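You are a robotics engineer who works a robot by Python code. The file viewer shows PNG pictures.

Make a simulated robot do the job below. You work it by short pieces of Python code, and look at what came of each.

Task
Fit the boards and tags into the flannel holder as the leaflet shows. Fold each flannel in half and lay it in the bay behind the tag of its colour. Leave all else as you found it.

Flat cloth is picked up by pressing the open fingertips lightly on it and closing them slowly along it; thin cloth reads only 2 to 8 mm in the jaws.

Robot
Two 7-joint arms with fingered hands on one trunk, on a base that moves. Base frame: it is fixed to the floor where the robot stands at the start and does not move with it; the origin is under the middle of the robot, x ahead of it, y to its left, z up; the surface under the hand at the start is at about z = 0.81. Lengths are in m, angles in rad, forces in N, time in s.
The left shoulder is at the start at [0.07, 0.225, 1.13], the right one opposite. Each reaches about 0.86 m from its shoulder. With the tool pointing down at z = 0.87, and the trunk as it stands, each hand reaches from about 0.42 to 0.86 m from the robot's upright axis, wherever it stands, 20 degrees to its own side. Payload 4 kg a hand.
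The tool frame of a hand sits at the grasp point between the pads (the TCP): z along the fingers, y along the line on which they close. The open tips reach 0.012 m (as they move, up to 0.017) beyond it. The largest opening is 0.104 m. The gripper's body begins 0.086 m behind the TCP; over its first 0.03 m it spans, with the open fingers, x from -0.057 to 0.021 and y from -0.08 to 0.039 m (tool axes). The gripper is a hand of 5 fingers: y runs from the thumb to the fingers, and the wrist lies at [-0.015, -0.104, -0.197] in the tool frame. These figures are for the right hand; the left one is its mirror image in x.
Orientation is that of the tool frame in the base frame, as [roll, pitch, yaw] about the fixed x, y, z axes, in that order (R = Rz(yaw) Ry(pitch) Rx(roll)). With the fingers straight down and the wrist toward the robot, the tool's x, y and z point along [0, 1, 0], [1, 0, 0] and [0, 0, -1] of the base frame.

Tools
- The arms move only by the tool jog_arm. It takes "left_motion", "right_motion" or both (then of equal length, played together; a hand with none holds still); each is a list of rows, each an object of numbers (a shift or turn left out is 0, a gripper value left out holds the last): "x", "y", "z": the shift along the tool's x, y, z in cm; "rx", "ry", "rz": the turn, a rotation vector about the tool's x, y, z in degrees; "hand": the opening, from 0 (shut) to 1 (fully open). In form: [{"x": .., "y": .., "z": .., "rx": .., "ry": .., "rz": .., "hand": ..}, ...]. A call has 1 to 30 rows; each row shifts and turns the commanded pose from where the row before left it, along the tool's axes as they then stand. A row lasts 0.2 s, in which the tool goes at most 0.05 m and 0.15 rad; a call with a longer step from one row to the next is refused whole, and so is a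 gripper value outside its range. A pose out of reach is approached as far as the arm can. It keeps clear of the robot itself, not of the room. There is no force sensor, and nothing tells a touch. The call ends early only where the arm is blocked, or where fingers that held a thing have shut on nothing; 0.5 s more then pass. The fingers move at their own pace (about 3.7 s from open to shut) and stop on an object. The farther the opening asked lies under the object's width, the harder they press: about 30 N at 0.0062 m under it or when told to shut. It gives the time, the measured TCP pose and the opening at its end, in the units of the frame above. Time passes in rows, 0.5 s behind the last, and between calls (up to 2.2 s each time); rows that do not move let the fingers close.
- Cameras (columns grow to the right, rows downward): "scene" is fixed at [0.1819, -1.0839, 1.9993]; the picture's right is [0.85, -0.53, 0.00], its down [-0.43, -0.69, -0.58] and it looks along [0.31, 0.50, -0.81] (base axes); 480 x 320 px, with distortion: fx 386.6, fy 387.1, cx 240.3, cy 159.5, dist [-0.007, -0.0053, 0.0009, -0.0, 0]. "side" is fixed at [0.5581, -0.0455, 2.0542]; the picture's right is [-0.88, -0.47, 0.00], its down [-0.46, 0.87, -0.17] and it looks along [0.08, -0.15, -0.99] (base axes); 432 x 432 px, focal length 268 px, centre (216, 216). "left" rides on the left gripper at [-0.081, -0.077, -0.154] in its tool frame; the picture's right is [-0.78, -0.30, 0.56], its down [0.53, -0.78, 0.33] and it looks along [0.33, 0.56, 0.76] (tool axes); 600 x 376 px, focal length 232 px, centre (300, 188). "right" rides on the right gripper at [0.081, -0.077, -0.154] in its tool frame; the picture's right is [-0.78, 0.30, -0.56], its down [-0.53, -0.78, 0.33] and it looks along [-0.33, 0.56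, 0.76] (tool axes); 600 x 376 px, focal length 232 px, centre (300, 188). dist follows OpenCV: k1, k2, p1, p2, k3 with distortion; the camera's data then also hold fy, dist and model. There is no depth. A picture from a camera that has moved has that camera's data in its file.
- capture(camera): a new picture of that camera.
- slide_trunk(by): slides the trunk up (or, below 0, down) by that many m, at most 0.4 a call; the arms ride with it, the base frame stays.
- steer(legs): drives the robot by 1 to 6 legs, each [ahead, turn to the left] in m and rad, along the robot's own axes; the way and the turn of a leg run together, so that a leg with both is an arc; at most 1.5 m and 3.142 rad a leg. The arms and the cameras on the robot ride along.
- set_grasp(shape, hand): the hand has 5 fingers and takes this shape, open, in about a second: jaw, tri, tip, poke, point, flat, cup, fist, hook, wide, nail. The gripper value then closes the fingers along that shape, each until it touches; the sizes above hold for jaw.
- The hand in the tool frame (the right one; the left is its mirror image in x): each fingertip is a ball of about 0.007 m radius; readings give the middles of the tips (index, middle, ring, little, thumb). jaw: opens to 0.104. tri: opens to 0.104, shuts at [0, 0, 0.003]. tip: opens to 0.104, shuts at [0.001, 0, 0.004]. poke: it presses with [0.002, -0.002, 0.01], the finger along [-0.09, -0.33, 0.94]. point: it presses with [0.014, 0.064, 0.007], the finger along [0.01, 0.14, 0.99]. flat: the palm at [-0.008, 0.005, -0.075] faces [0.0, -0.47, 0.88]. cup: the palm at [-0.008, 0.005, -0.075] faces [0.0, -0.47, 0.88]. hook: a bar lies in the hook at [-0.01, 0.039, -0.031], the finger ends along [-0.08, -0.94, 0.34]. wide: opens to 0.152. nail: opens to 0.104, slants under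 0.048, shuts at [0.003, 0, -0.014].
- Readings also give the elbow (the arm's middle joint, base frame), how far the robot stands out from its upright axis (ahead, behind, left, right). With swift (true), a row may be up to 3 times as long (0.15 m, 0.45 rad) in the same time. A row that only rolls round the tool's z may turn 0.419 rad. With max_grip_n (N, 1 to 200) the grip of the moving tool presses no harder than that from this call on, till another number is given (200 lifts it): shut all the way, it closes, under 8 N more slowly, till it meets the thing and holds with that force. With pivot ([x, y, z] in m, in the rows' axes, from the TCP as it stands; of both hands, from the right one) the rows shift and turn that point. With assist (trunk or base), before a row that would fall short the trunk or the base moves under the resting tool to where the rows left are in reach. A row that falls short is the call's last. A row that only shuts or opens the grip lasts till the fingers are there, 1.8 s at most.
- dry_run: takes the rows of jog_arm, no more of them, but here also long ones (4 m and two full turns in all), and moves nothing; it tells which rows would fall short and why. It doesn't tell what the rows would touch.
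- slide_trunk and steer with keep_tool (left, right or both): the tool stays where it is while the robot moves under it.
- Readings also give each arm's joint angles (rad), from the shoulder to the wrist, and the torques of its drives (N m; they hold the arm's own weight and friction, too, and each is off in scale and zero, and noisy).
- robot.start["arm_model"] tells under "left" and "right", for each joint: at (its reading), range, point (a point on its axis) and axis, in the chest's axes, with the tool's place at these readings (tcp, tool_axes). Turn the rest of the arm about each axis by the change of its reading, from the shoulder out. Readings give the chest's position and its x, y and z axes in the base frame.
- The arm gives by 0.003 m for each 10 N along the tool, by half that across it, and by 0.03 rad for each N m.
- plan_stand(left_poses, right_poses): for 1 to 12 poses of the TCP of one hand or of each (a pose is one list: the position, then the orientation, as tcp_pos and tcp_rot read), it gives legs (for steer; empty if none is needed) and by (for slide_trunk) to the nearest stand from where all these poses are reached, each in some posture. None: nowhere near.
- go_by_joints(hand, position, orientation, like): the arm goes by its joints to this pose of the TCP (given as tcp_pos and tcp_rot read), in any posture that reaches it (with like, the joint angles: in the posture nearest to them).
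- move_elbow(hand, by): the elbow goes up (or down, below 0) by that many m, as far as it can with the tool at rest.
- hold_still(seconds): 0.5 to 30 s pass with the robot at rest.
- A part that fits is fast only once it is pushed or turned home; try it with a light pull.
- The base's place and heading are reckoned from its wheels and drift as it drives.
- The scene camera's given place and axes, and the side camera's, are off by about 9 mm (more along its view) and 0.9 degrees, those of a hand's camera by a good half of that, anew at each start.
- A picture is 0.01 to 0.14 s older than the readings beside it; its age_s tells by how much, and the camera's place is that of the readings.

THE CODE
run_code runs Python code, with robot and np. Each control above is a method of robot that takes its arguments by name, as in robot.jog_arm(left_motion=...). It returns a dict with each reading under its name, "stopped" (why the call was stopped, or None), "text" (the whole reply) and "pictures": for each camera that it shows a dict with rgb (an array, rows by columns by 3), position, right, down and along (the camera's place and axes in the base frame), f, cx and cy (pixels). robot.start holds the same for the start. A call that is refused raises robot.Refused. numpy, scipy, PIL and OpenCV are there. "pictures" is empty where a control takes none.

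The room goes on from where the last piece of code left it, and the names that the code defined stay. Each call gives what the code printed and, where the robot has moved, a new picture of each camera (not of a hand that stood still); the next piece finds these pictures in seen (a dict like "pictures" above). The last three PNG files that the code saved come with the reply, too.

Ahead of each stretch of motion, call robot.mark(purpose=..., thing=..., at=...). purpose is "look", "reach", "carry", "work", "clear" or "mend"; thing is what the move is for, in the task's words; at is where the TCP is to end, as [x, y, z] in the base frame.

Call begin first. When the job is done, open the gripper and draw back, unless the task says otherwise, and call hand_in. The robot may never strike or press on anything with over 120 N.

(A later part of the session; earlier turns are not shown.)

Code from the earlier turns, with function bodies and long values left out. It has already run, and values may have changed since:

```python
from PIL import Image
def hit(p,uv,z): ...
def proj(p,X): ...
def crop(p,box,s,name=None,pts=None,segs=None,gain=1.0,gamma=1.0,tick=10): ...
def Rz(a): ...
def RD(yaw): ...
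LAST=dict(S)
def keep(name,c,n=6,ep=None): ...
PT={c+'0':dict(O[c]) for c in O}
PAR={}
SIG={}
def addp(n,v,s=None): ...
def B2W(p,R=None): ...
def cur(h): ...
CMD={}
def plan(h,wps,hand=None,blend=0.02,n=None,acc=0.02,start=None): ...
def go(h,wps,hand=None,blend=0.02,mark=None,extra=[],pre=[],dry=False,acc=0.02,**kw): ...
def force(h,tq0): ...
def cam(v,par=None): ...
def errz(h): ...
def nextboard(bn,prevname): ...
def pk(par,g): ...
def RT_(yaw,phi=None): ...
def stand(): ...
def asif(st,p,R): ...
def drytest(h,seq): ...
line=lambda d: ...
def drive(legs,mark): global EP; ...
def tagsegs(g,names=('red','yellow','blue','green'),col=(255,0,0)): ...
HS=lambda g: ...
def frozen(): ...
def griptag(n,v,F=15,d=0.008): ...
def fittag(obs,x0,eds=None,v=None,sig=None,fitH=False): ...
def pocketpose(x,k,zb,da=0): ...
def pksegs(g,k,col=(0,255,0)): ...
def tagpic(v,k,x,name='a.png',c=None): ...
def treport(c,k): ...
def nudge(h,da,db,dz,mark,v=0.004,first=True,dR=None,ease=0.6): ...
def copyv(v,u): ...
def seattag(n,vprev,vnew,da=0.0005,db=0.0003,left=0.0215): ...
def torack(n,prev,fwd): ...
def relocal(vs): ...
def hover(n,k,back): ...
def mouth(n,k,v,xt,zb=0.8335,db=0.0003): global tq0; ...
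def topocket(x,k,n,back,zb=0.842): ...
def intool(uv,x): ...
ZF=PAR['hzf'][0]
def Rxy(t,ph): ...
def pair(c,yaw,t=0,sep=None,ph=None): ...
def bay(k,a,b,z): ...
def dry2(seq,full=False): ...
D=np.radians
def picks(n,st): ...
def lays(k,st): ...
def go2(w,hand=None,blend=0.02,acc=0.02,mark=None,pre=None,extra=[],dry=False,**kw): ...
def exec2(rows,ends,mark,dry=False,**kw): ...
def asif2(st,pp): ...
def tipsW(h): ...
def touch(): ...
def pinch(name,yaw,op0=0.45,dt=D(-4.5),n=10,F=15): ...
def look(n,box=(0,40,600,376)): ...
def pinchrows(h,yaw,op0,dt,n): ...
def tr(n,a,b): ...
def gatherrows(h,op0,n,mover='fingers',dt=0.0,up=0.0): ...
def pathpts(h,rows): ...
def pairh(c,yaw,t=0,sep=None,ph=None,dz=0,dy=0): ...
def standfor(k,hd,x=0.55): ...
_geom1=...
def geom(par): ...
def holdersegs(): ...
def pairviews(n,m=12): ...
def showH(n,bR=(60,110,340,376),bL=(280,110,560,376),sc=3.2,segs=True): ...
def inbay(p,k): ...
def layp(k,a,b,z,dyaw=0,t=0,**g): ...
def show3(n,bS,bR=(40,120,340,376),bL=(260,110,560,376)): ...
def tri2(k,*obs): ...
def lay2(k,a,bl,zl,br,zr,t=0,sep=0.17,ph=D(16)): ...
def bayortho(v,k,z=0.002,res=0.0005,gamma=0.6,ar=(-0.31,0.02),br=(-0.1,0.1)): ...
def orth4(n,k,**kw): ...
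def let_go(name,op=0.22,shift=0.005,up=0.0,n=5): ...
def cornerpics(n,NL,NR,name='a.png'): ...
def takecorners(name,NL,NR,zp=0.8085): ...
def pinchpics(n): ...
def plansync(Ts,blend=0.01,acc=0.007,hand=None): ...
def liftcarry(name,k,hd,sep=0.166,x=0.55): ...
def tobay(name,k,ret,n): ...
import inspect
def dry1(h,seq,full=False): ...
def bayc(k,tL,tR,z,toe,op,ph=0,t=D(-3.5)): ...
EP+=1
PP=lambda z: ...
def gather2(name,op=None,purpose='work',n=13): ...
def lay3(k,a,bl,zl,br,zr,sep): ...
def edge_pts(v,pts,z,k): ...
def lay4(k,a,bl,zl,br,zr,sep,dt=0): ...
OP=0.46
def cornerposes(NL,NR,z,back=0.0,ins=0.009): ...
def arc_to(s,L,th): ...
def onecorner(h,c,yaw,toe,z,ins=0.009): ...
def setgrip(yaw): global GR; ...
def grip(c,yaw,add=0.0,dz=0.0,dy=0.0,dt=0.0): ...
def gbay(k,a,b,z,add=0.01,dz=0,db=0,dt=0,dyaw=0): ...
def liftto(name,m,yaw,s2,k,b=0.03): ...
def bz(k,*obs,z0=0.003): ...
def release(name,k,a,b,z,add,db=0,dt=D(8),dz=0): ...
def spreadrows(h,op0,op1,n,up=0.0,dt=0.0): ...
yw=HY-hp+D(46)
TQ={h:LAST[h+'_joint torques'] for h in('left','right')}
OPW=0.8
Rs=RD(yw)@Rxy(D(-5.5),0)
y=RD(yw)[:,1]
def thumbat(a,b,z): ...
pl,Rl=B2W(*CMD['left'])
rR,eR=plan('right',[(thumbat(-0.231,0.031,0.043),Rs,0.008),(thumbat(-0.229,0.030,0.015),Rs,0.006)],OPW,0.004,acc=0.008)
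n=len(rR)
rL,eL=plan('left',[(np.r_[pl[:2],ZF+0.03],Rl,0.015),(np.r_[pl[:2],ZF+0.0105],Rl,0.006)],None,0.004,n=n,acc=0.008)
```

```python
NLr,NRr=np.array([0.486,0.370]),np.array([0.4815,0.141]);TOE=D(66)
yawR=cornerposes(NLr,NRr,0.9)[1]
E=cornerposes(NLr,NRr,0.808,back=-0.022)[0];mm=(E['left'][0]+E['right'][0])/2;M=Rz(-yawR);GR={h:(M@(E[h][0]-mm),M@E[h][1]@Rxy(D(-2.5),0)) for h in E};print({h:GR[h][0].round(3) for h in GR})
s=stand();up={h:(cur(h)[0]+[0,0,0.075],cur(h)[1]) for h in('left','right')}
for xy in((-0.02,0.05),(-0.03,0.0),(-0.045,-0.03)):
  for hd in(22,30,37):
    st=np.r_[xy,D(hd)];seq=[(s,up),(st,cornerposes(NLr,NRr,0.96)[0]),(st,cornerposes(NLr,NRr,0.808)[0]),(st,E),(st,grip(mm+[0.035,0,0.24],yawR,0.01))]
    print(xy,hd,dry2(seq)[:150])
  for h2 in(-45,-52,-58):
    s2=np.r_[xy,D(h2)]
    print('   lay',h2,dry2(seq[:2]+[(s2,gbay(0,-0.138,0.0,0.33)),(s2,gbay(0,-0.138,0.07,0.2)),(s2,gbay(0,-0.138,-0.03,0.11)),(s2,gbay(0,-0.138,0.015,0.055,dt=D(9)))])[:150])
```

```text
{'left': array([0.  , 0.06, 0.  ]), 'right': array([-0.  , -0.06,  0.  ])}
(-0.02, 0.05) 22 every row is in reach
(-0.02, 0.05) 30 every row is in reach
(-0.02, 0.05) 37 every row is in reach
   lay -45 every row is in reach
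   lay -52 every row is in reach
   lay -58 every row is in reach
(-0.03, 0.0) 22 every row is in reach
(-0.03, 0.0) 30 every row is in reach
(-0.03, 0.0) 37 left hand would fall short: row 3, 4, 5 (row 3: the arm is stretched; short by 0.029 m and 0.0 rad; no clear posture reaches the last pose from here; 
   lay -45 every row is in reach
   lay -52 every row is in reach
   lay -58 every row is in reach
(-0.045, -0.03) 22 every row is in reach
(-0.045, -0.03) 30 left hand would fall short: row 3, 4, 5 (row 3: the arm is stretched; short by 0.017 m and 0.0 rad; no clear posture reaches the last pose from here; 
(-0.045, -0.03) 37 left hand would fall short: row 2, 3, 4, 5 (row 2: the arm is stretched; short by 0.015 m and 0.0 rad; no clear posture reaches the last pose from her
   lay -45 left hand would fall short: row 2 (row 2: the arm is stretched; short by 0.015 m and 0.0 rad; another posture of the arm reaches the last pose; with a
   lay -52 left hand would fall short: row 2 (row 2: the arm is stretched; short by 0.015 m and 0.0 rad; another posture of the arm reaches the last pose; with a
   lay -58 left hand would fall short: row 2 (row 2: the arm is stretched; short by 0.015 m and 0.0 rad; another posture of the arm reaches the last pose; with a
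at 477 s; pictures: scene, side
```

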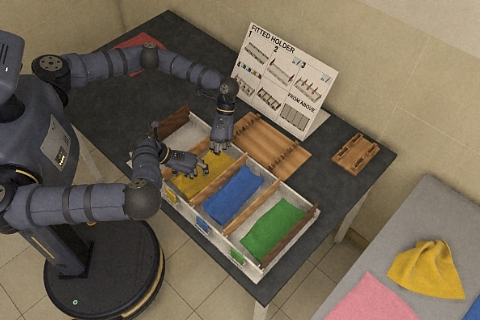

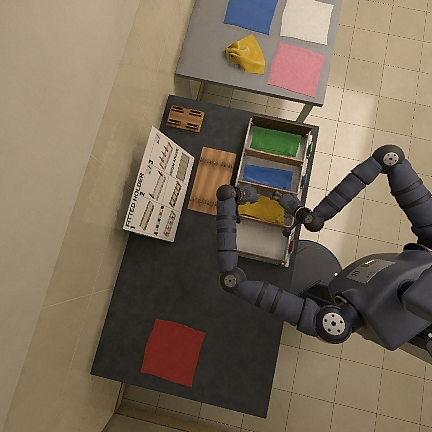

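```python
s=stand();st=np.array([-0.018,0.035,D(28)]);d=st[:2]-s[:2];h1=np.arctan2(d[1],d[0])
T=asif2(st,cornerposes(NLr,NRr,0.96)[0]);print({h:T[h][0].round(3) for h in T})
w={h:[(B2W(*CMD[h])[0]+[0,0,0.04],B2W(*CMD[h])[1],0.025),(*T[h],0.035)] for h in T}
r=go2(w,hand=OP,blend=0.015,acc=0.012,mark=('reach','red flannel'))
if r and not r.get('stopped'):
    keep('ydone_R','right',10);keep('ydone_L','left',12)
    drive([[0,float(h1-s[2])],[float(np.linalg.norm(d)),0],[0,float(st[2]-h1)]],('reach','red flannel',np.r_[(NLr+NRr)/2,0.96]))
    pairviews('preR');g=geom(PAR)
    for v in('preR_R','preR_L'): print(v,{k:proj(cam(v),PAR['p_'+k]).round(1).tolist() for k in('rFL','rFR','lBL','lTL')},{k:proj(cam(v),g[k]).round(1).tolist() for k in('dF0','dN0')},proj(cam(v),np.r_[NLr,0.804]).round(1),proj(cam(v),np.r_[NRr,0.804]).round(1))
    crop(cam('preR_R'),(100,40,440,376),2.8,'a.png',gamma=0.8,tick=20);crop(cam('preR_L'),(160,20,520,376),2.8,'b.png',gamma=0.6,tick=20)
```

```text
{'left': array([ 0.365, -0.587,  0.96 ]), 'right': array([ 0.212, -0.634,  0.96 ])}
10 rows
left err mm [-0.3  0.4  0.3] rot [ 0.4  -0.01 -0.1 ]
left [ 0.3649 -0.5865  0.9603] yaw -138.93 open 0.045 q [1.384, 0.34, -1.297, 1.1, 1.871, -1.288, -0.991] tq [18.52, 2.57, 3.6, 1.67, 0.57, 0.29, -0.16] elb [ 0.41 -0.22  1.13] chest z 1.1811 t 479.2
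right err mm [ 0.4 -0.4 -0.8] rot [ 0.19 -0.43 -0.09]
right [ 0.2129 -0.6344  0.9592] yaw -6.93 open 0.0473 q [1.976, 0.791, -2.168, 2.012, -1.943, 0.618, -2.34] tq [14.34, -2.92, 6.6, -1.8, -0.31, -0.48, -0.08] elb [-0.18 -0.72  1.27] chest z 1.1811 t 479.2
stand [-0.0146  0.0374] 27.17 t 488.2
preR_R {'rFL': [331.6, 163.5], 'rFR': [348.9, 278.0], 'lBL': [405.5, 580.2], 'lTL': [840.0, 727.7]} {'dF0': [294.0, 1645.2], 'dN0': [-10000.0, -10000.0]} [223.  129.8] [213.6 285.9]
preR_L {'rFL': [252.7, 288.0], 'rFR': [266.8, 168.5], 'lBL': [274.7, 59.1], 'lTL': [145.8, 3.4]} {'dF0': [333.7, -51.4], 'dN0': [523.7, -211.8]} [396.3 298.1] [378.  133.8]
at 488 s; pictures: scene, right, left, side, a.png, b.png
```

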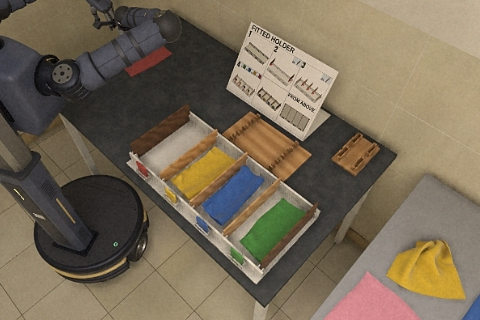

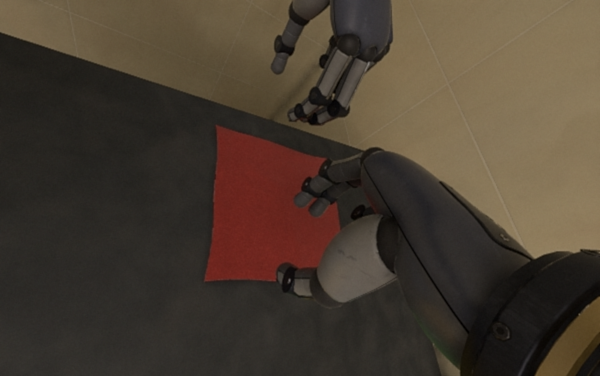

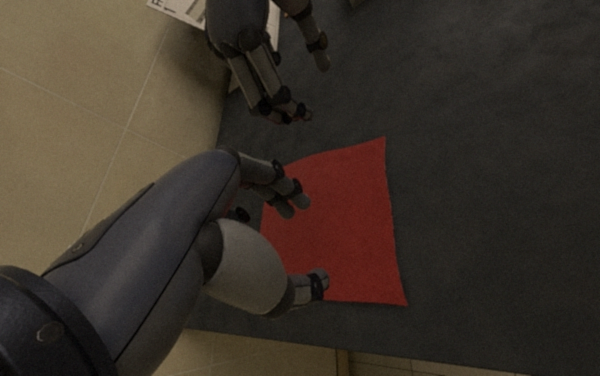

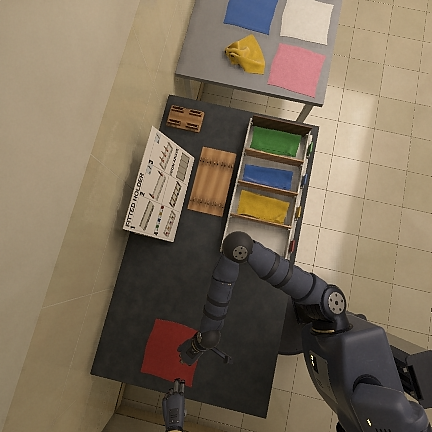

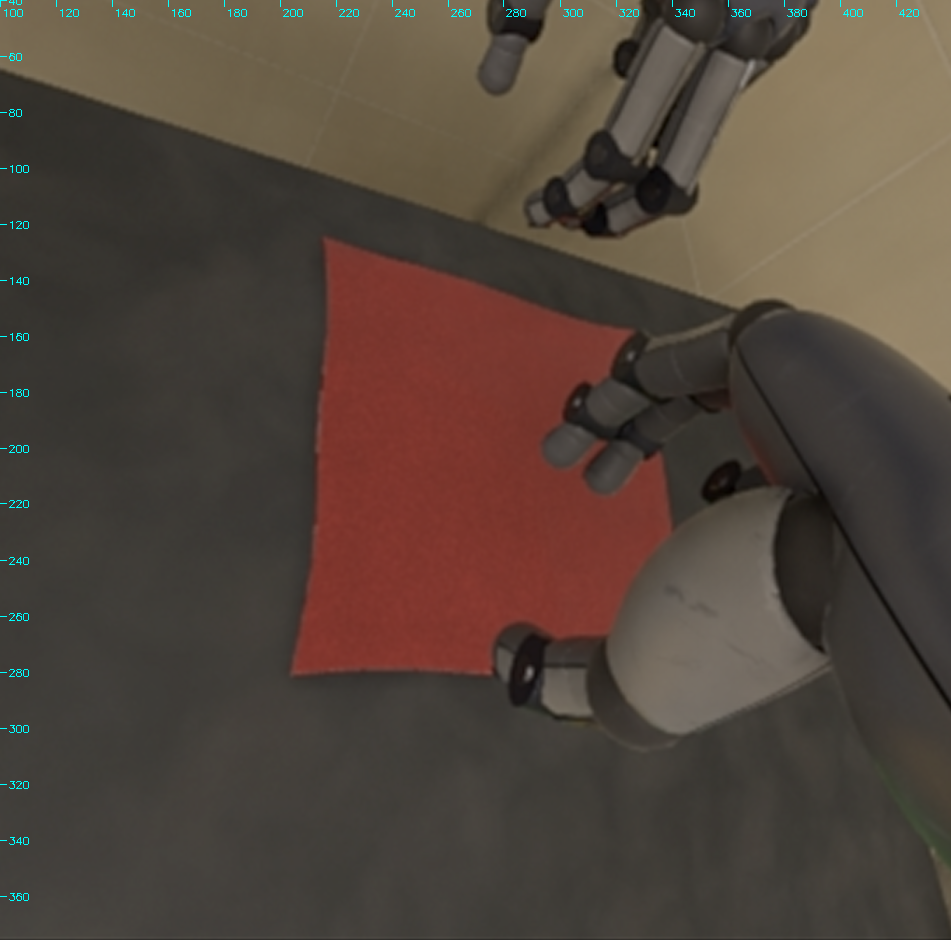

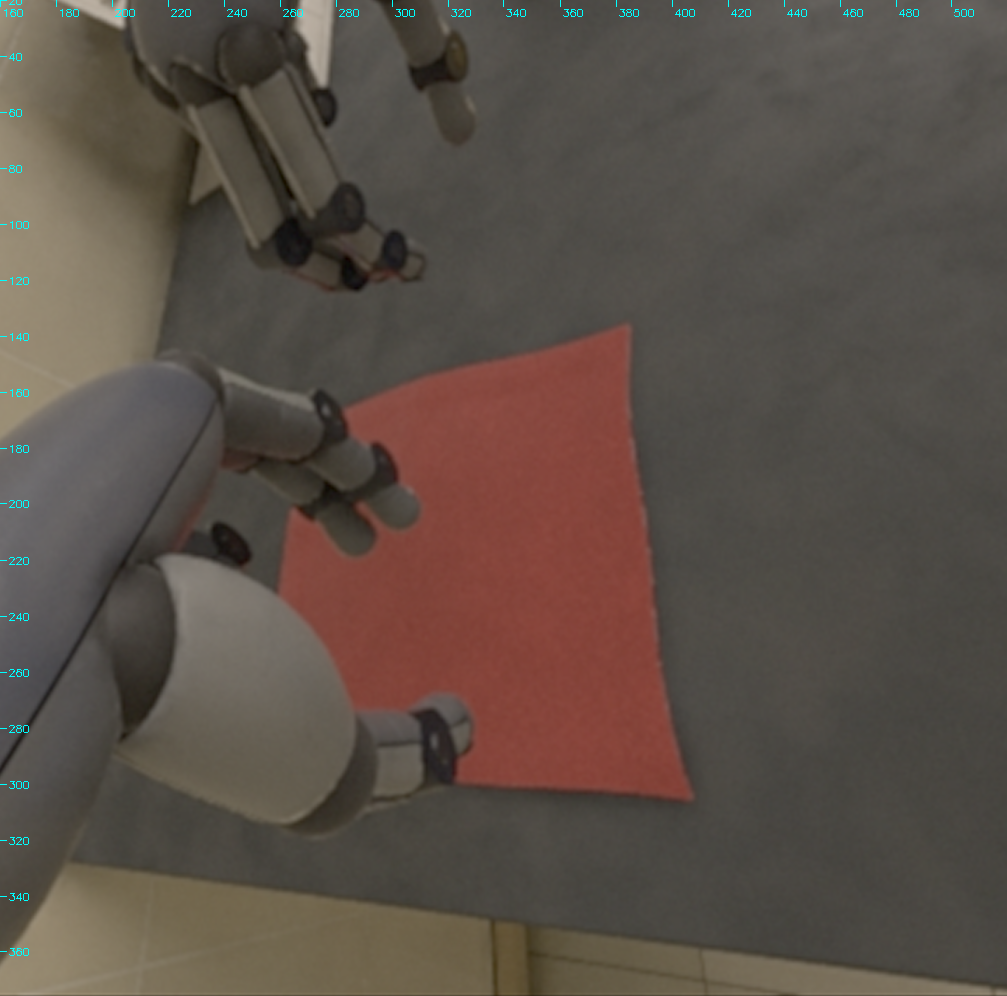

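```python
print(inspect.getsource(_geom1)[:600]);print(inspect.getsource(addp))
try:
    addp('p_rNL',np.r_[NLr,0.804],[0.003,0.003,0.001]);addp('p_rNR',np.r_[NRr,0.804],[0.003,0.003,0.001])
    PT['preR_R']=dict(rNL=(215.4,124.3),rNR=(203.9,281.4));PT['preR_L']=dict(rNL=(407.9,306.1),rNR=(385.4,135.7))
    SIG['e%d'%EP][:]=[0.02,0.02,0.03];relocal(['preR_R','preR_L']);print(stand())
except Exception as e: print('ERR',e)
H={k:[np.ravel(hit(cam(v),np.array(PT[v][k]),0.804)).round(4) for v in('preR_R','preR_L')] for k in('rNL','rNR')};print(H)
NL=(0.35*H['rNL'][0]+0.65*H['rNL'][1])[:2];NR=(0.65*H['rNR'][0]+0.35*H['rNR'][1])[:2];cornerpics('preR',NL,NR)
s=stand();print(NL,NR,dry2([(s,cornerposes(NL,NR,0.86)[0]),(s,cornerposes(NL,NR,0.808)[0]),(s,cornerposes(NL,NR,0.808,back=-0.024)[0])]))
```

```text
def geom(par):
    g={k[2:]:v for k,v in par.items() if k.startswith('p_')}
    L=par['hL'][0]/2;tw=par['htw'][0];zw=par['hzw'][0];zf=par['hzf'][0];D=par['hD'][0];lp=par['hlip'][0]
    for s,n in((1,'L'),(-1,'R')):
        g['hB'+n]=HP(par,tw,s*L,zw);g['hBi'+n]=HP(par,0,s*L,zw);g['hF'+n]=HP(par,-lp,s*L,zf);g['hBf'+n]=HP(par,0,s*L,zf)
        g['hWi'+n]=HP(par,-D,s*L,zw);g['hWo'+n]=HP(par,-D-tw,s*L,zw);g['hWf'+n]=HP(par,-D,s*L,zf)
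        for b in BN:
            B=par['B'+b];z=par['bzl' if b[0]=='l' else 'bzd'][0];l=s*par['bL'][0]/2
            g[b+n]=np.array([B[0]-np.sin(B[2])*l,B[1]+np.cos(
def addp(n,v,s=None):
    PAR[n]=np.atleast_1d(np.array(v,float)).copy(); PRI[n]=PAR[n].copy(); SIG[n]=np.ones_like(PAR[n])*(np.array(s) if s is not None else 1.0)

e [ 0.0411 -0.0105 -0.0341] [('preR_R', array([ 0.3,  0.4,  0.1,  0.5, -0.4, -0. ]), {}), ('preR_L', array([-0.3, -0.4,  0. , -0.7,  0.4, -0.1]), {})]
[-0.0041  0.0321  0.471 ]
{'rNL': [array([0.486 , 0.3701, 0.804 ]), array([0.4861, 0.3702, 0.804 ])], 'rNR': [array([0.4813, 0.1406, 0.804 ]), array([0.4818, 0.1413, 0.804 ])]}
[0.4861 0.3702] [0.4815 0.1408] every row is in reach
at 488 s; pictures: scene, side, a.png
```

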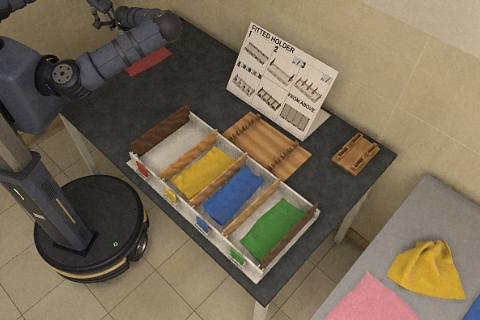

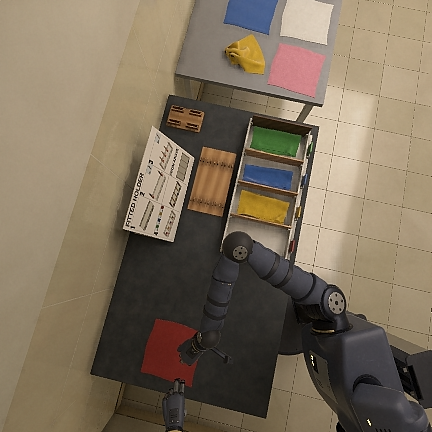

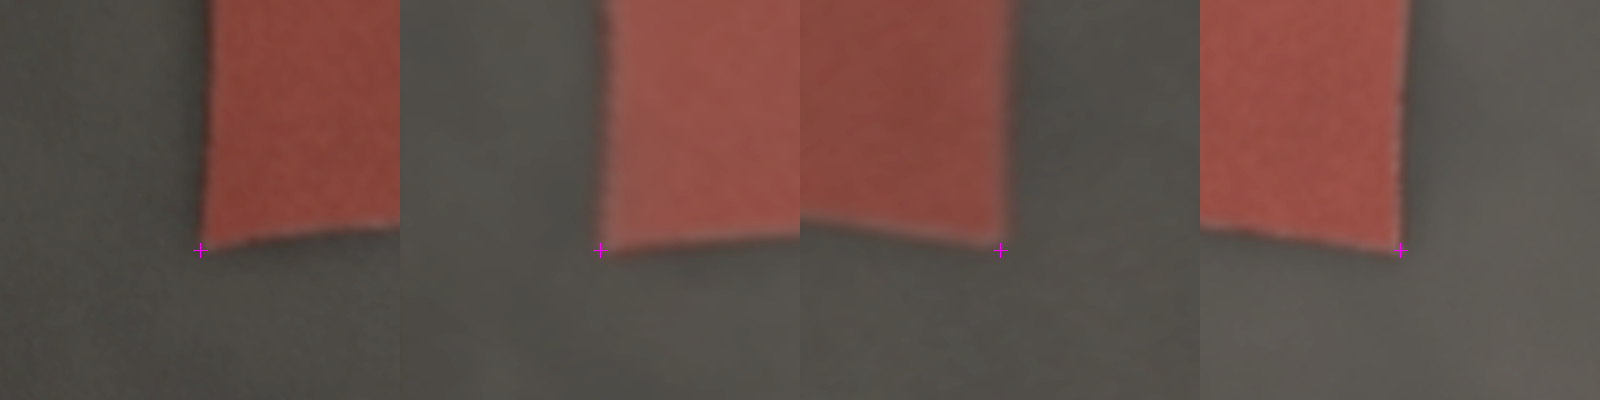

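```python
TOE=D(70);yawR=cornerposes(NL,NR,0.9)[1];e_=np.array([np.cos(yawR),np.sin(yawR)]);n_=np.array([-e_[1],e_[0]])
NL2=NL+0.0045*e_-0.001*n_;NR2=NR+0.0045*e_+0.001*n_
t_=dry2([(s,cornerposes(NL2,NR2,0.86)[0]),(s,cornerposes(NL2,NR2,0.808)[0]),(s,cornerposes(NL2,NR2,0.808,back=-0.024)[0])]);print(t_)
if 'every' in t_:
    ok=takecorners('red flannel',NL2,NR2,zp=0.808);print(ok);pinchpics('pR')
```

```text
every row is in reach
10 rows
left err mm [-0.4  0.   5. ] rot [ 0.27 -0.08  0.15]
left [0.5064 0.3333 0.813 ] yaw -71.0 open 0.0483 q [1.152, 0.312, -1.319, 0.967, 1.822, -1.164, -1.262] tq [14.8, 2.64, 0.29, 1.31, 0.06, 0.23, -0.16] elb [0.18 0.47 1.06] chest z 1.1805 t 490.6
right err mm [-1.6  0.9  5.3] rot [0.05 0.1  0.24]
right [0.502  0.1777 0.8133] yaw 69.09 open 0.0479 q [1.562, 0.703, -2.129, 1.85, -2.377, 0.494, -2.201] tq [11.53, -1.68, 3.27, -0.34, -0.15, 0.08, -0.14] elb [ 0.49 -0.2   1.17] chest z 1.1805 t 490.6
left give 5.0 [0.5 1.1 7.8] [[0.5087, 0.3014, 0.8025], [0.5256, 0.3064, 0.8037], [0.4961, 0.3633, 0.8019]]
right give 5.3 [5.6 4.1 2. ] [[0.5042, 0.209, 0.8041], [0.522, 0.2031, 0.803], [0.4917, 0.1477, 0.8026]]
15 rows
left err mm [-1.4  2.3  3.7] rot [ 0.25 -0.09  0.04]
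left [0.5124 0.3149 0.8117] yaw -71.12 open 0.0095 q [1.133, 0.283, -1.297, 0.946, 1.834, -1.15, -1.274] tq [15.51, -0.98, 1.24, 2.58, 0.74, 0.41, -0.2] elb [0.18 0.46 1.05] chest z 1.1806 t 493.8
right err mm [-3.  -1.7  4.3] rot [-0.08  0.03  0.13]
right [0.5085 0.1955 0.8123] yaw 68.98 open 0.0087 q [1.531, 0.675, -2.101, 1.808, -2.436, 0.473, -2.155] tq [13.12, -2.2, 5.33, -0.92, -0.61, -0.55, -0.02] elb [ 0.49 -0.19  1.16] chest z 1.1806 t 493.8
0.0095 0.0087 [[-0.001, -0.0067, 0.0006], [0.0002, -0.0075, 0.0027]]
True
at 494 s; pictures: scene, right, left, side, a.png
```

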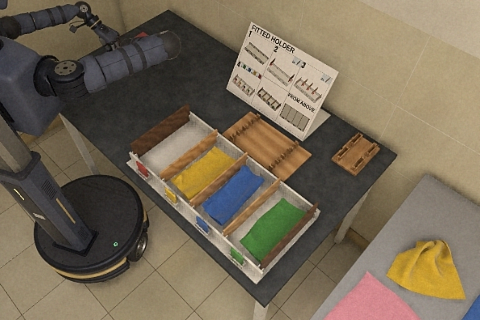

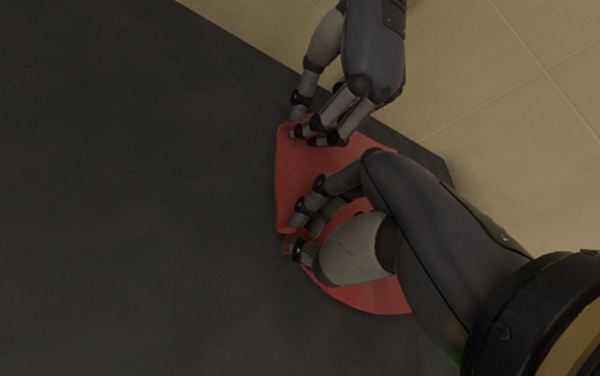

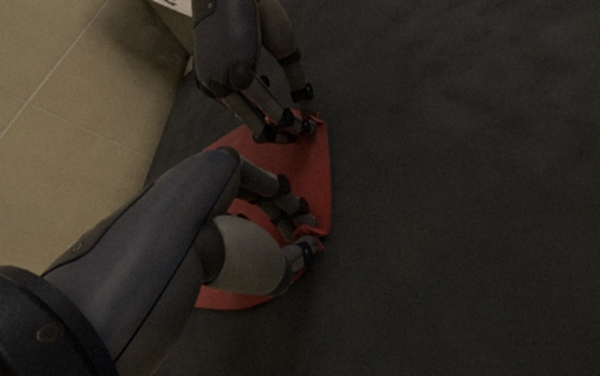

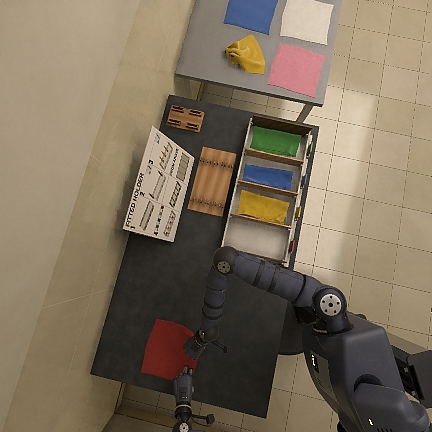

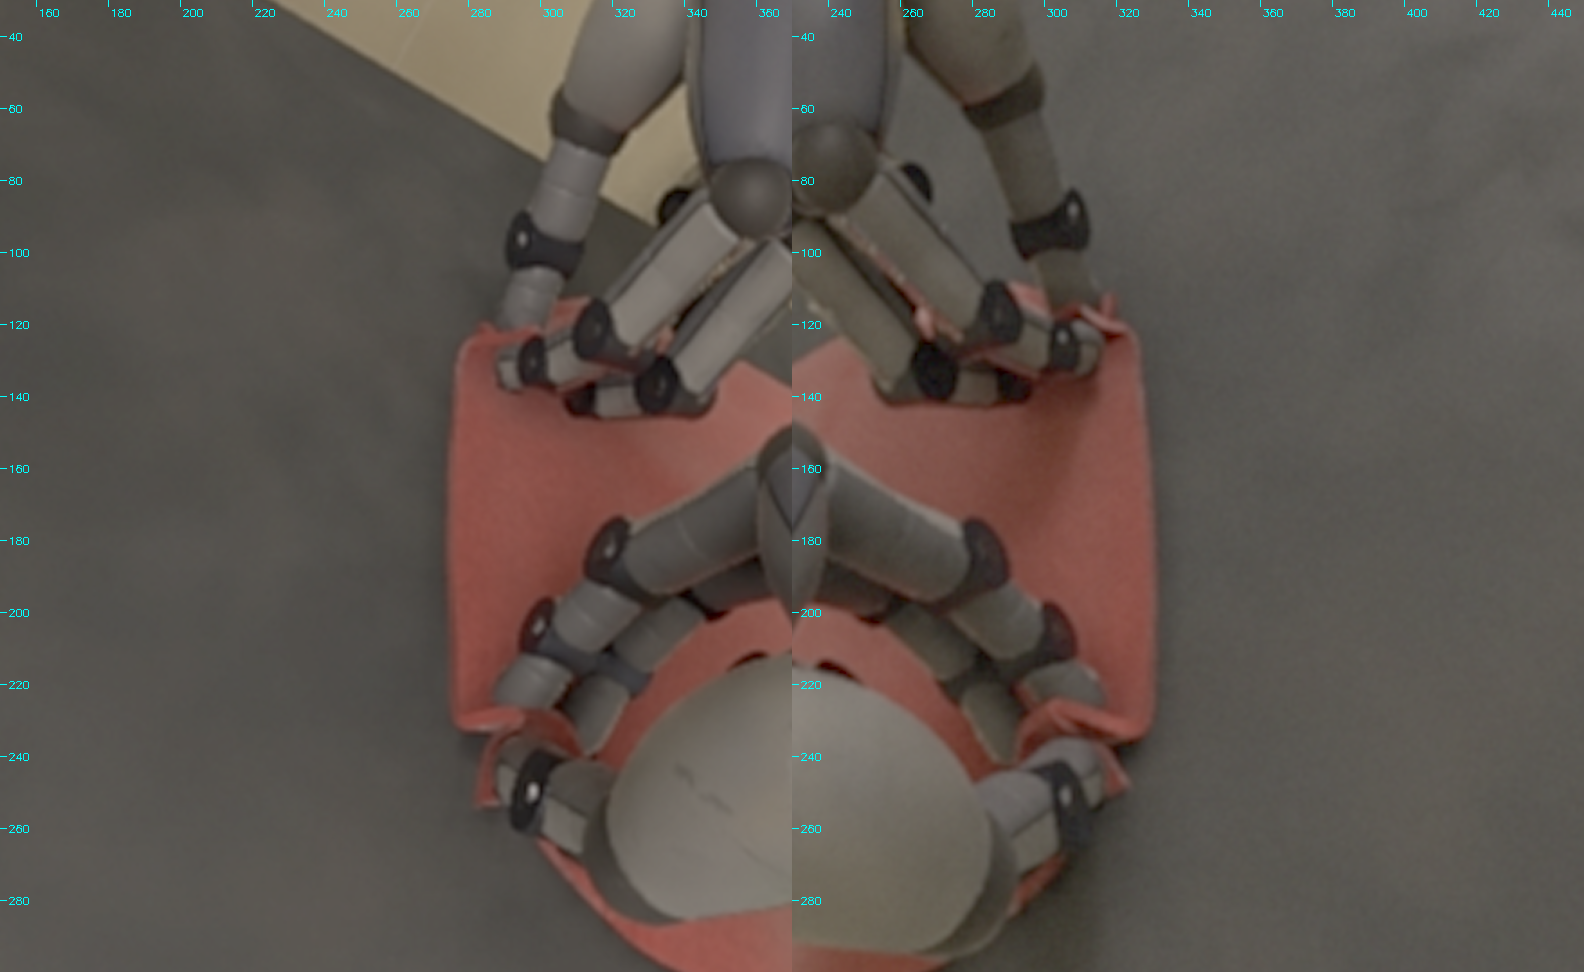

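```python
m=setgrip(yawR);print(m,{h:GR[h][0].round(4) for h in GR})
s=stand();s2=np.r_[s[:2],D(-50)]
t_=dry2([(s,grip(m+[0.035,0,0.24],yawR,0.01)),(s2,gbay(0,-0.138,0.02,0.33)),(s2,gbay(0,-0.138,0.075,0.2)),(s2,gbay(0,-0.138,-0.03,0.11)),(s2,gbay(0,-0.138,0.015,0.055,dt=D(9)))]);print(t_)
if 'every' in t_:
  ok=liftto('red flannel',m,yawR,s2,0,b=0.025)
  if ok and min(LAST['left_opening'],LAST['right_opening'])>0.0045:
    drive([[0,float(s2[2]-s[2])]],('carry','red flannel',bay(0,-0.138,0.025,1.14)));print(LAST['left_opening'],LAST['right_opening'])
    pairviews('bayR');g=geom(PAR);sg=holdersegs()
    for v in('bayR_R','bayR_L'): print(v,{k:proj(cam(v),g[k]).round(1).tolist() for k in('dF0','dN0','dF1','dN1','dF2','dN2')})
    crop(cam('bayR_R'),(60,60,400,376),3,'a.png',gamma=0.8,segs=sg,tick=20);crop(cam('bayR_L'),(200,60,540,376),3,'b.png',gamma=0.6,segs=sg,tick=20)
```

```text
[0.5127 0.2549 0.808 ] {'left': array([-0.    ,  0.0577,  0.    ]), 'right': array([ 0.    , -0.0577,  0.    ])}
every row is in reach
[0.115 0.116 0.117 0.118 0.118 0.119 0.119 0.12  0.121 0.122 0.123 0.124 0.124 0.125 0.125 0.125 0.125 0.125 0.125 0.125 0.125 0.125 0.125 0.125]
23 rows
left err mm [-1.2  0.9 -0.3] rot [ 0.07 -0.28  0.18]
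left [0.4012 0.3767 1.1398] yaw -82.19 open 0.0067 q [1.573, 0.614, -1.096, 1.368, 2.128, -1.679, -0.983] tq [17.15, 2.61, 3.73, 0.07, 0.68, 0.15, -0.18] elb [0.13 0.55 1.19] chest z 1.1814 t 498.9
right err mm [-0.5 -0.6 -0.7] rot [ 0.18 -0.1   0.33]
right [0.375  0.2527 1.1394] yaw 57.98 open 0.0044 q [2.445, 0.415, -1.967, 2.093, -1.564, 0.859, -1.92] tq [11.52, 0.0, 5.41, -5.42, -0.58, -0.23, -0.08] elb [ 0.39 -0.15  1.41] chest z 1.1814 t 498.9
0.0067 0.0044
at 499 s; pictures: scene, right, left, side
```

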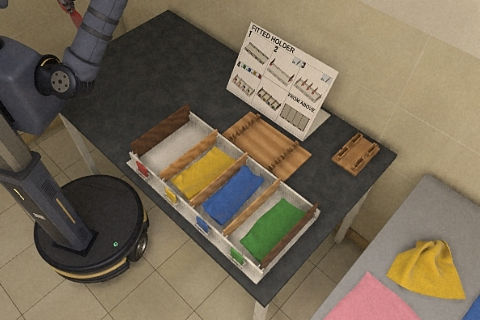

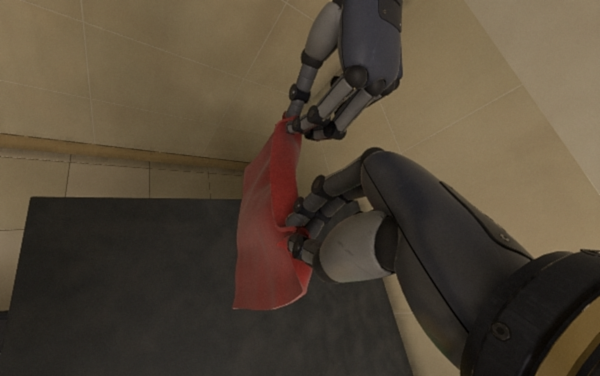

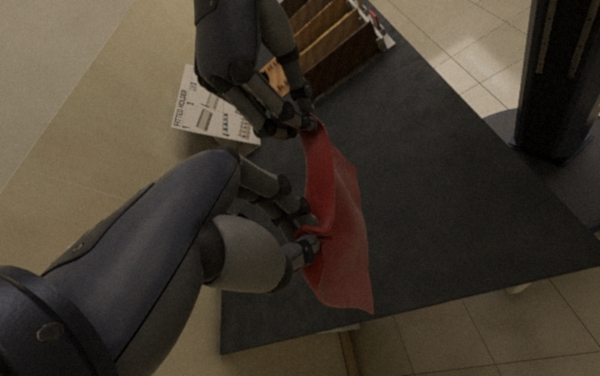

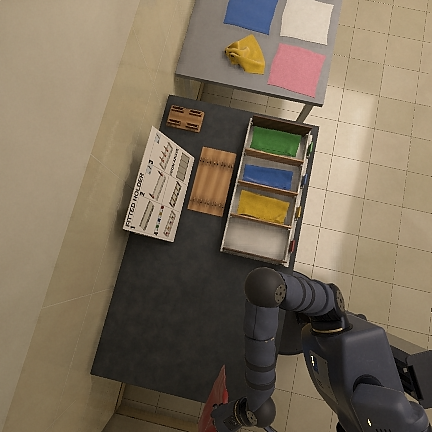

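```python
pinchpics('pR2');print(LAST['right_fingertips'],LAST['left_fingertips'])
```

```text
[[0.008, 0.0074, 0.0039], [-0.0089, 0.008, 0.0025], [-0.0246, -0.0038, -0.0652], [-0.0372, -0.0048, -0.0696], [-0.0006, -0.0075, 0.0017]] [[-0.0073, 0.0091, 0.0039], [0.0084, 0.0081, 0.0023], [0.0253, -0.0043, -0.0652], [0.038, -0.0064, -0.0696], [-0.0018, -0.0063, 0.0019]]
at 500 s; pictures: a.png
```

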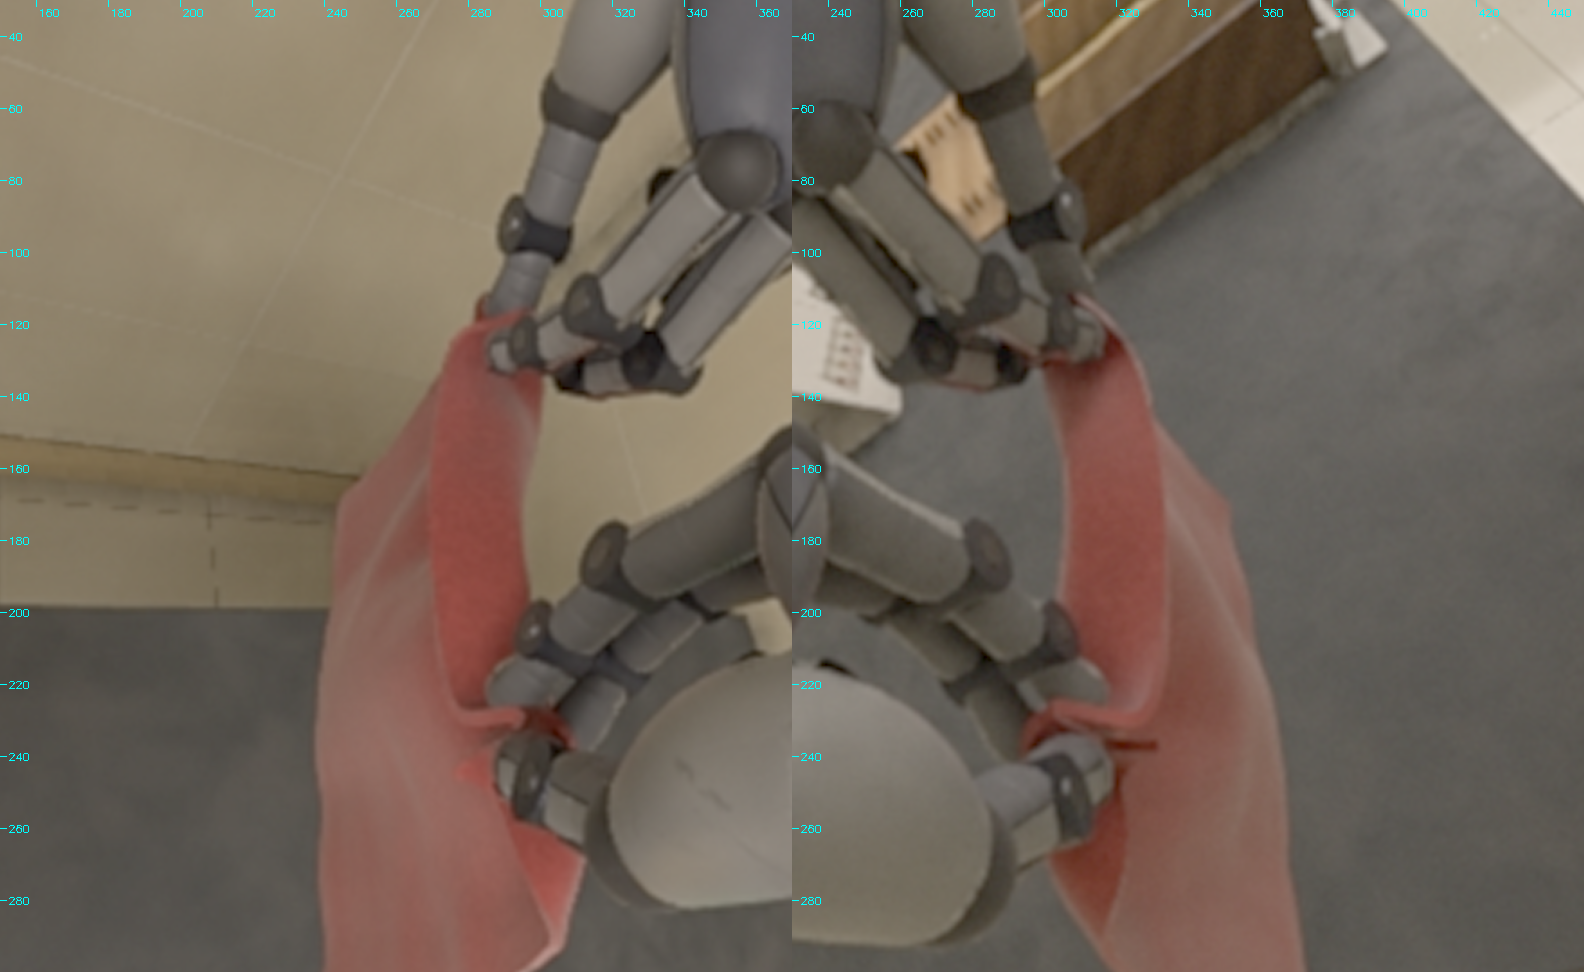

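```python
s=stand();drive([[0,float(s2[2]-s[2])]],('carry','red flannel',bay(0,-0.138,0.025,1.14)));print(LAST['left_opening'],LAST['right_opening'])
pairviews('bayR');g=geom(PAR);sg=holdersegs()
for v in('bayR_R','bayR_L'): print(v,{k:proj(cam(v),g[k]).round(1).tolist() for k in('dF0','dN0','dF1','dN1','dF2','dN2')})
crop(cam('bayR_R'),(60,60,400,376),3,'a.png',gamma=0.8,segs=sg,tick=20);crop(cam('bayR_L'),(200,60,540,376),3,'b.png',gamma=0.6,segs=sg,tick=20)
```

```text
stand [-0.0039  0.0327] -51.86 t 503.9
0.0061 0.0034
bayR_R {'dF0': [190.6, 150.1], 'dN0': [157.8, 327.9], 'dF1': [262.3, 177.1], 'dN1': [260.1, 317.5], 'dF2': [316.4, 191.6], 'dN2': [328.4, 311.1]}
bayR_L {'dF0': [459.7, 343.5], 'dN0': [408.4, 155.2], 'dF1': [348.2, 335.5], 'dN1': [335.8, 185.9], 'dF2': [274.8, 331.6], 'dN2': [280.5, 203.3]}
at 505 s; pictures: scene, right, left, side, a.png, b.png
```

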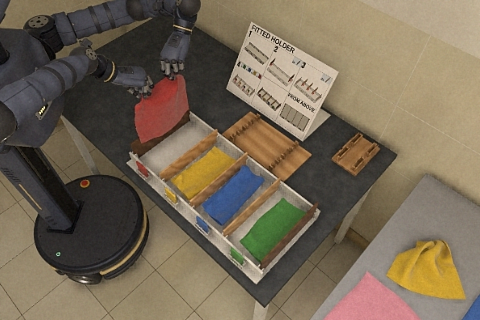

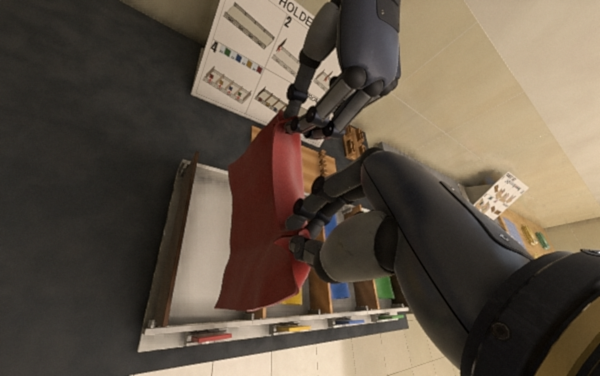

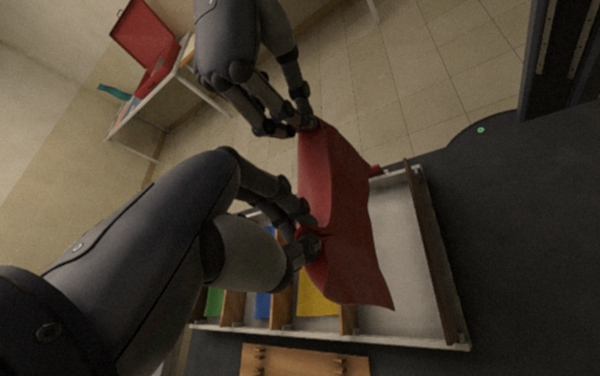

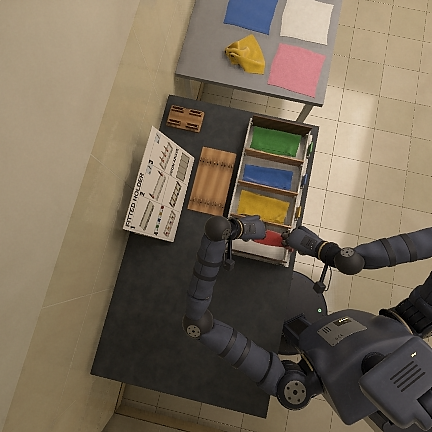

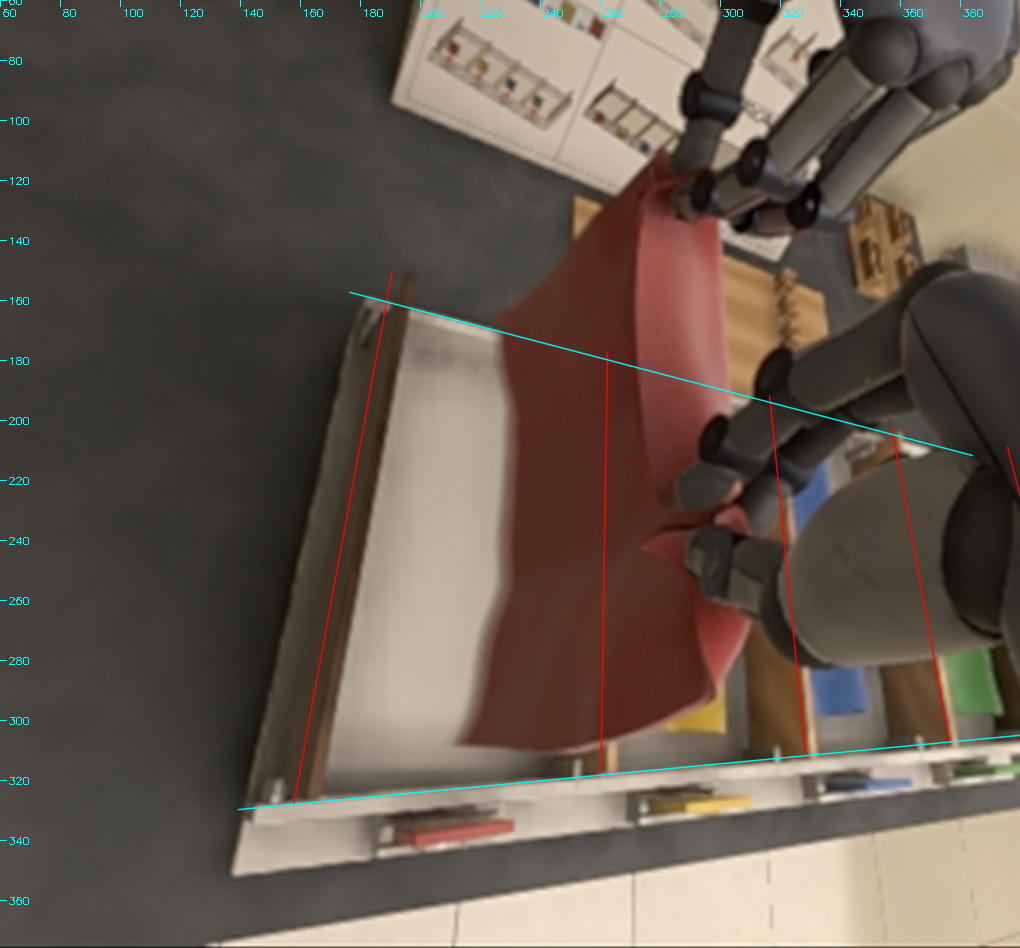

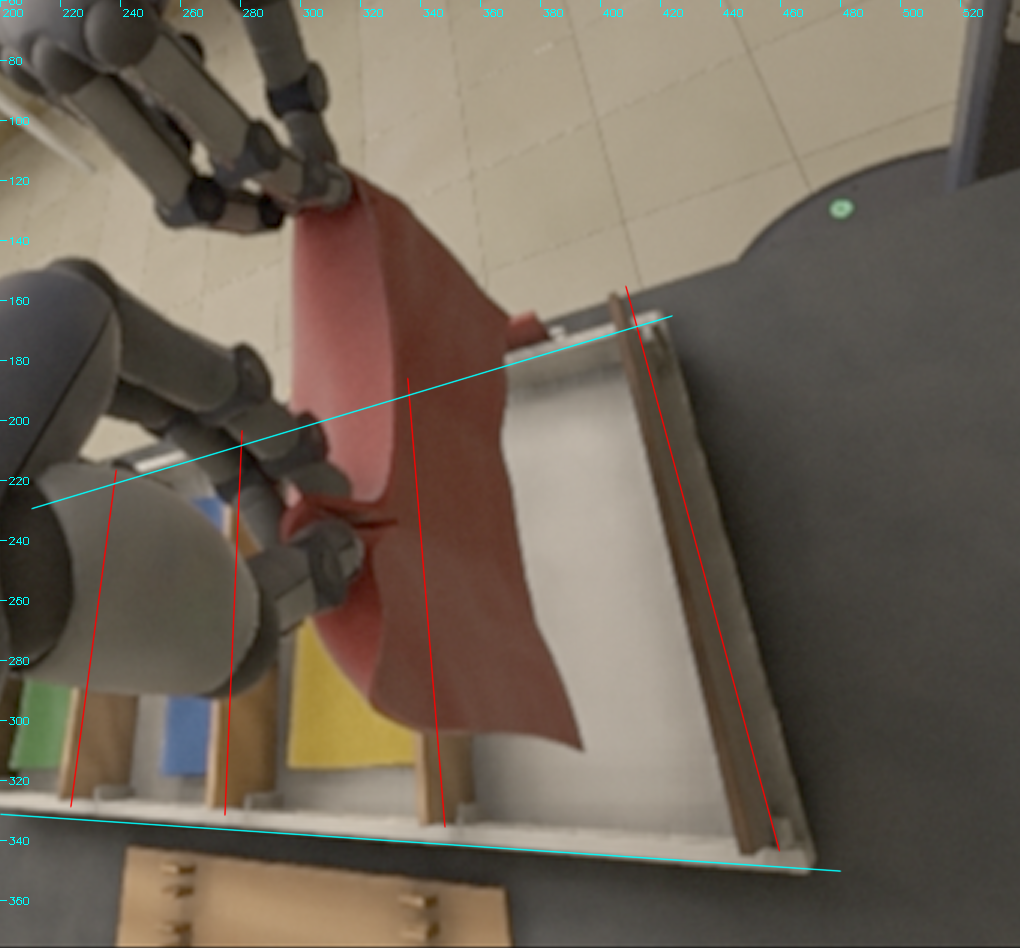

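```python
PT['bayR_R']=dict(dF0=(197,150.7),dN0=(165,325.7),dN1=(263.7,317.7),dN2=(330.7,311.7));PT['bayR_L']=dict(dN0=(405,158),dF0=(449.3,344.3),dF1=(341.7,334.7),dF2=(270.7,328.7))
SIG['e%d'%EP][:]=[0.02,0.02,0.03];relocal(['bayR_R','bayR_L']);C={h:inbay(cur(h)[0],0) for h in('left','right')};print(stand(),C)
cf=tri2(0,('bayR_R',(226.3,166)),('bayR_L',(394.7,310.3)))[0];cn=tri2(0,('bayR_R',(211.7,308)),('bayR_L',(369.7,166)))[0];print(cf,cn)
fc=(C['left']+C['right'])/2;zm=(cf[2]+cn[2])/2-0.009
mid=np.array(edge_pts('bayR_R',((231.7,203.3),(230.3,236.7)),zm,0)+edge_pts('bayR_L',((367.3,205),(373,240)),zm,0));print(mid)
Lm=fc[2]-zm;ob=mid[:,1].mean()-fc[1];oa=(cf[0]+cn[0])/2-fc[0];tilt=float(np.clip((cn[2]-cf[2])*0.5,-0.006,0.006));print('L',Lm,'ob',ob,'oa',oa,'tilt',tilt)
if 0.18<Lm<0.21 and -0.035<ob<0.01 and abs(oa)<0.015:
    a0=-0.139-oa*0.5;bt=0.054-ob;G=dict(add=0.01,dz=tilt)
    Ts=[(gbay(0,a0,bt-0.03,Lm+0.055,**G),0.026),(gbay(0,a0,bt-0.004,Lm+0.02,**G),0.012),(gbay(0,a0,bt,Lm-0.004,**G),0.009),(gbay(0,a0,bt-0.015,Lm-0.024,**G),0.01),
        (gbay(0,a0,-0.02,0.11,**G),0.014),(gbay(0,-0.139,-0.021,0.088,add=0.01,dz=tilt/2,dt=D(3)),0.01),(gbay(0,-0.139,-0.011,0.072,add=0.01,dt=D(6)),0.01),(gbay(0,-0.139,0.005,0.061,add=0.01,dt=D(8)),0.009)]
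    rows,ends,dd=plansync(Ts,blend=0.006,acc=0.004);print(dd.round(3))
    exec2(rows,ends,('work','red flannel'));print(LAST['left_opening'],LAST['right_opening'])
    show3('r2',(115,90,235,210),bR=(100,40,400,356),bL=(200,40,500,356));orth4('r2',0,z=0.003)
```

```text
e [ 0.0358 -0.0062 -0.019 ] [('bayR_R', array([-0.1,  0.1,  0. , -0.3,  0.4, -1. ]), {}), ('bayR_L', array([ 0.1, -0.1,  0.2,  0. ,  0.1,  1.1]), {})]
[-0.0099  0.0363 -0.8901] {'left': array([-0.0847,  0.0259,  0.3289]), 'right': array([-0.2115,  0.0271,  0.3297])}
[-0.038   0.0311  0.1281] [-0.2602  0.0278  0.128 ]
[[-0.102  0.014]
 [-0.16   0.011]
 [-0.194  0.009]
 [-0.134  0.011]]
L 0.21025000000000005 ob -0.01525 oa -0.0009999999999999731 tilt -4.999999999999449e-05
at 505 s; pictures: none, as the robot has not moved
```

```python
Lm=0.207;a0=-0.1385;bt=0.055-ob;G=dict(add=0.01)
Ts=[(gbay(0,a0,bt-0.025,Lm+0.055,**G),0.026),(gbay(0,a0,bt-0.004,Lm+0.02,**G),0.012),(gbay(0,a0,bt,Lm-0.004,**G),0.009),(gbay(0,a0,bt-0.015,Lm-0.024,**G),0.01),
    (gbay(0,a0,-0.024,0.116,**G),0.014),(gbay(0,a0,-0.024,0.092,dt=D(3),**G),0.01),(gbay(0,a0,-0.012,0.074,dt=D(6),**G),0.01),(gbay(0,a0,0.006,0.061,dt=D(8),**G),0.009)]
rows,ends,dd=plansync(Ts,blend=0.006,acc=0.004);print(dd.round(3))
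exec2(rows,ends,('work','red flannel'));print(LAST['left_opening'],LAST['right_opening'])
show3('r2',(115,90,235,210),bR=(100,40,400,356),bL=(200,40,500,356));orth4('r2',0,z=0.003)
```

```text
[0.127 0.127 0.127 0.126 0.126 0.126 0.125 0.125 0.125 0.125 0.125 0.125 0.125 0.125 0.125 0.125 0.125 0.125 0.125 0.125 0.125 0.125 0.125 0.125 0.125 0.125
 0.125 0.125 0.125 0.125 0.125]
30 rows
left err mm [-0.4  0.8 -0.3] rot [0.06 0.15 0.01]
left [ 0.42   -0.3079  0.8708] yaw -159.35 open 0.0059 q [1.203, 0.588, -1.302, 1.358, 1.806, -1.344, -1.227] tq [17.1, 3.53, 3.8, 1.77, 0.54, -0.13, -0.12] elb [0.51 0.02 1.08] chest z 1.1811 t 511.6
right err mm [ 0.2  0.9 -0.3] rot [-0.18 -0.18  0.22]
right [ 0.2952 -0.3093  0.8708] yaw -19.15 open 0.0032 q [1.827, 0.267, -2.203, 1.983, -2.29, 0.806, -1.585] tq [15.27, -0.25, 5.69, -1.0, -0.63, 0.08, 0.01] elb [ 0.   -0.45  1.25] chest z 1.1811 t 511.6
0.0059 0.0032
at 512 s; pictures: scene, right, left, side, a.png, b.png, c.png
```

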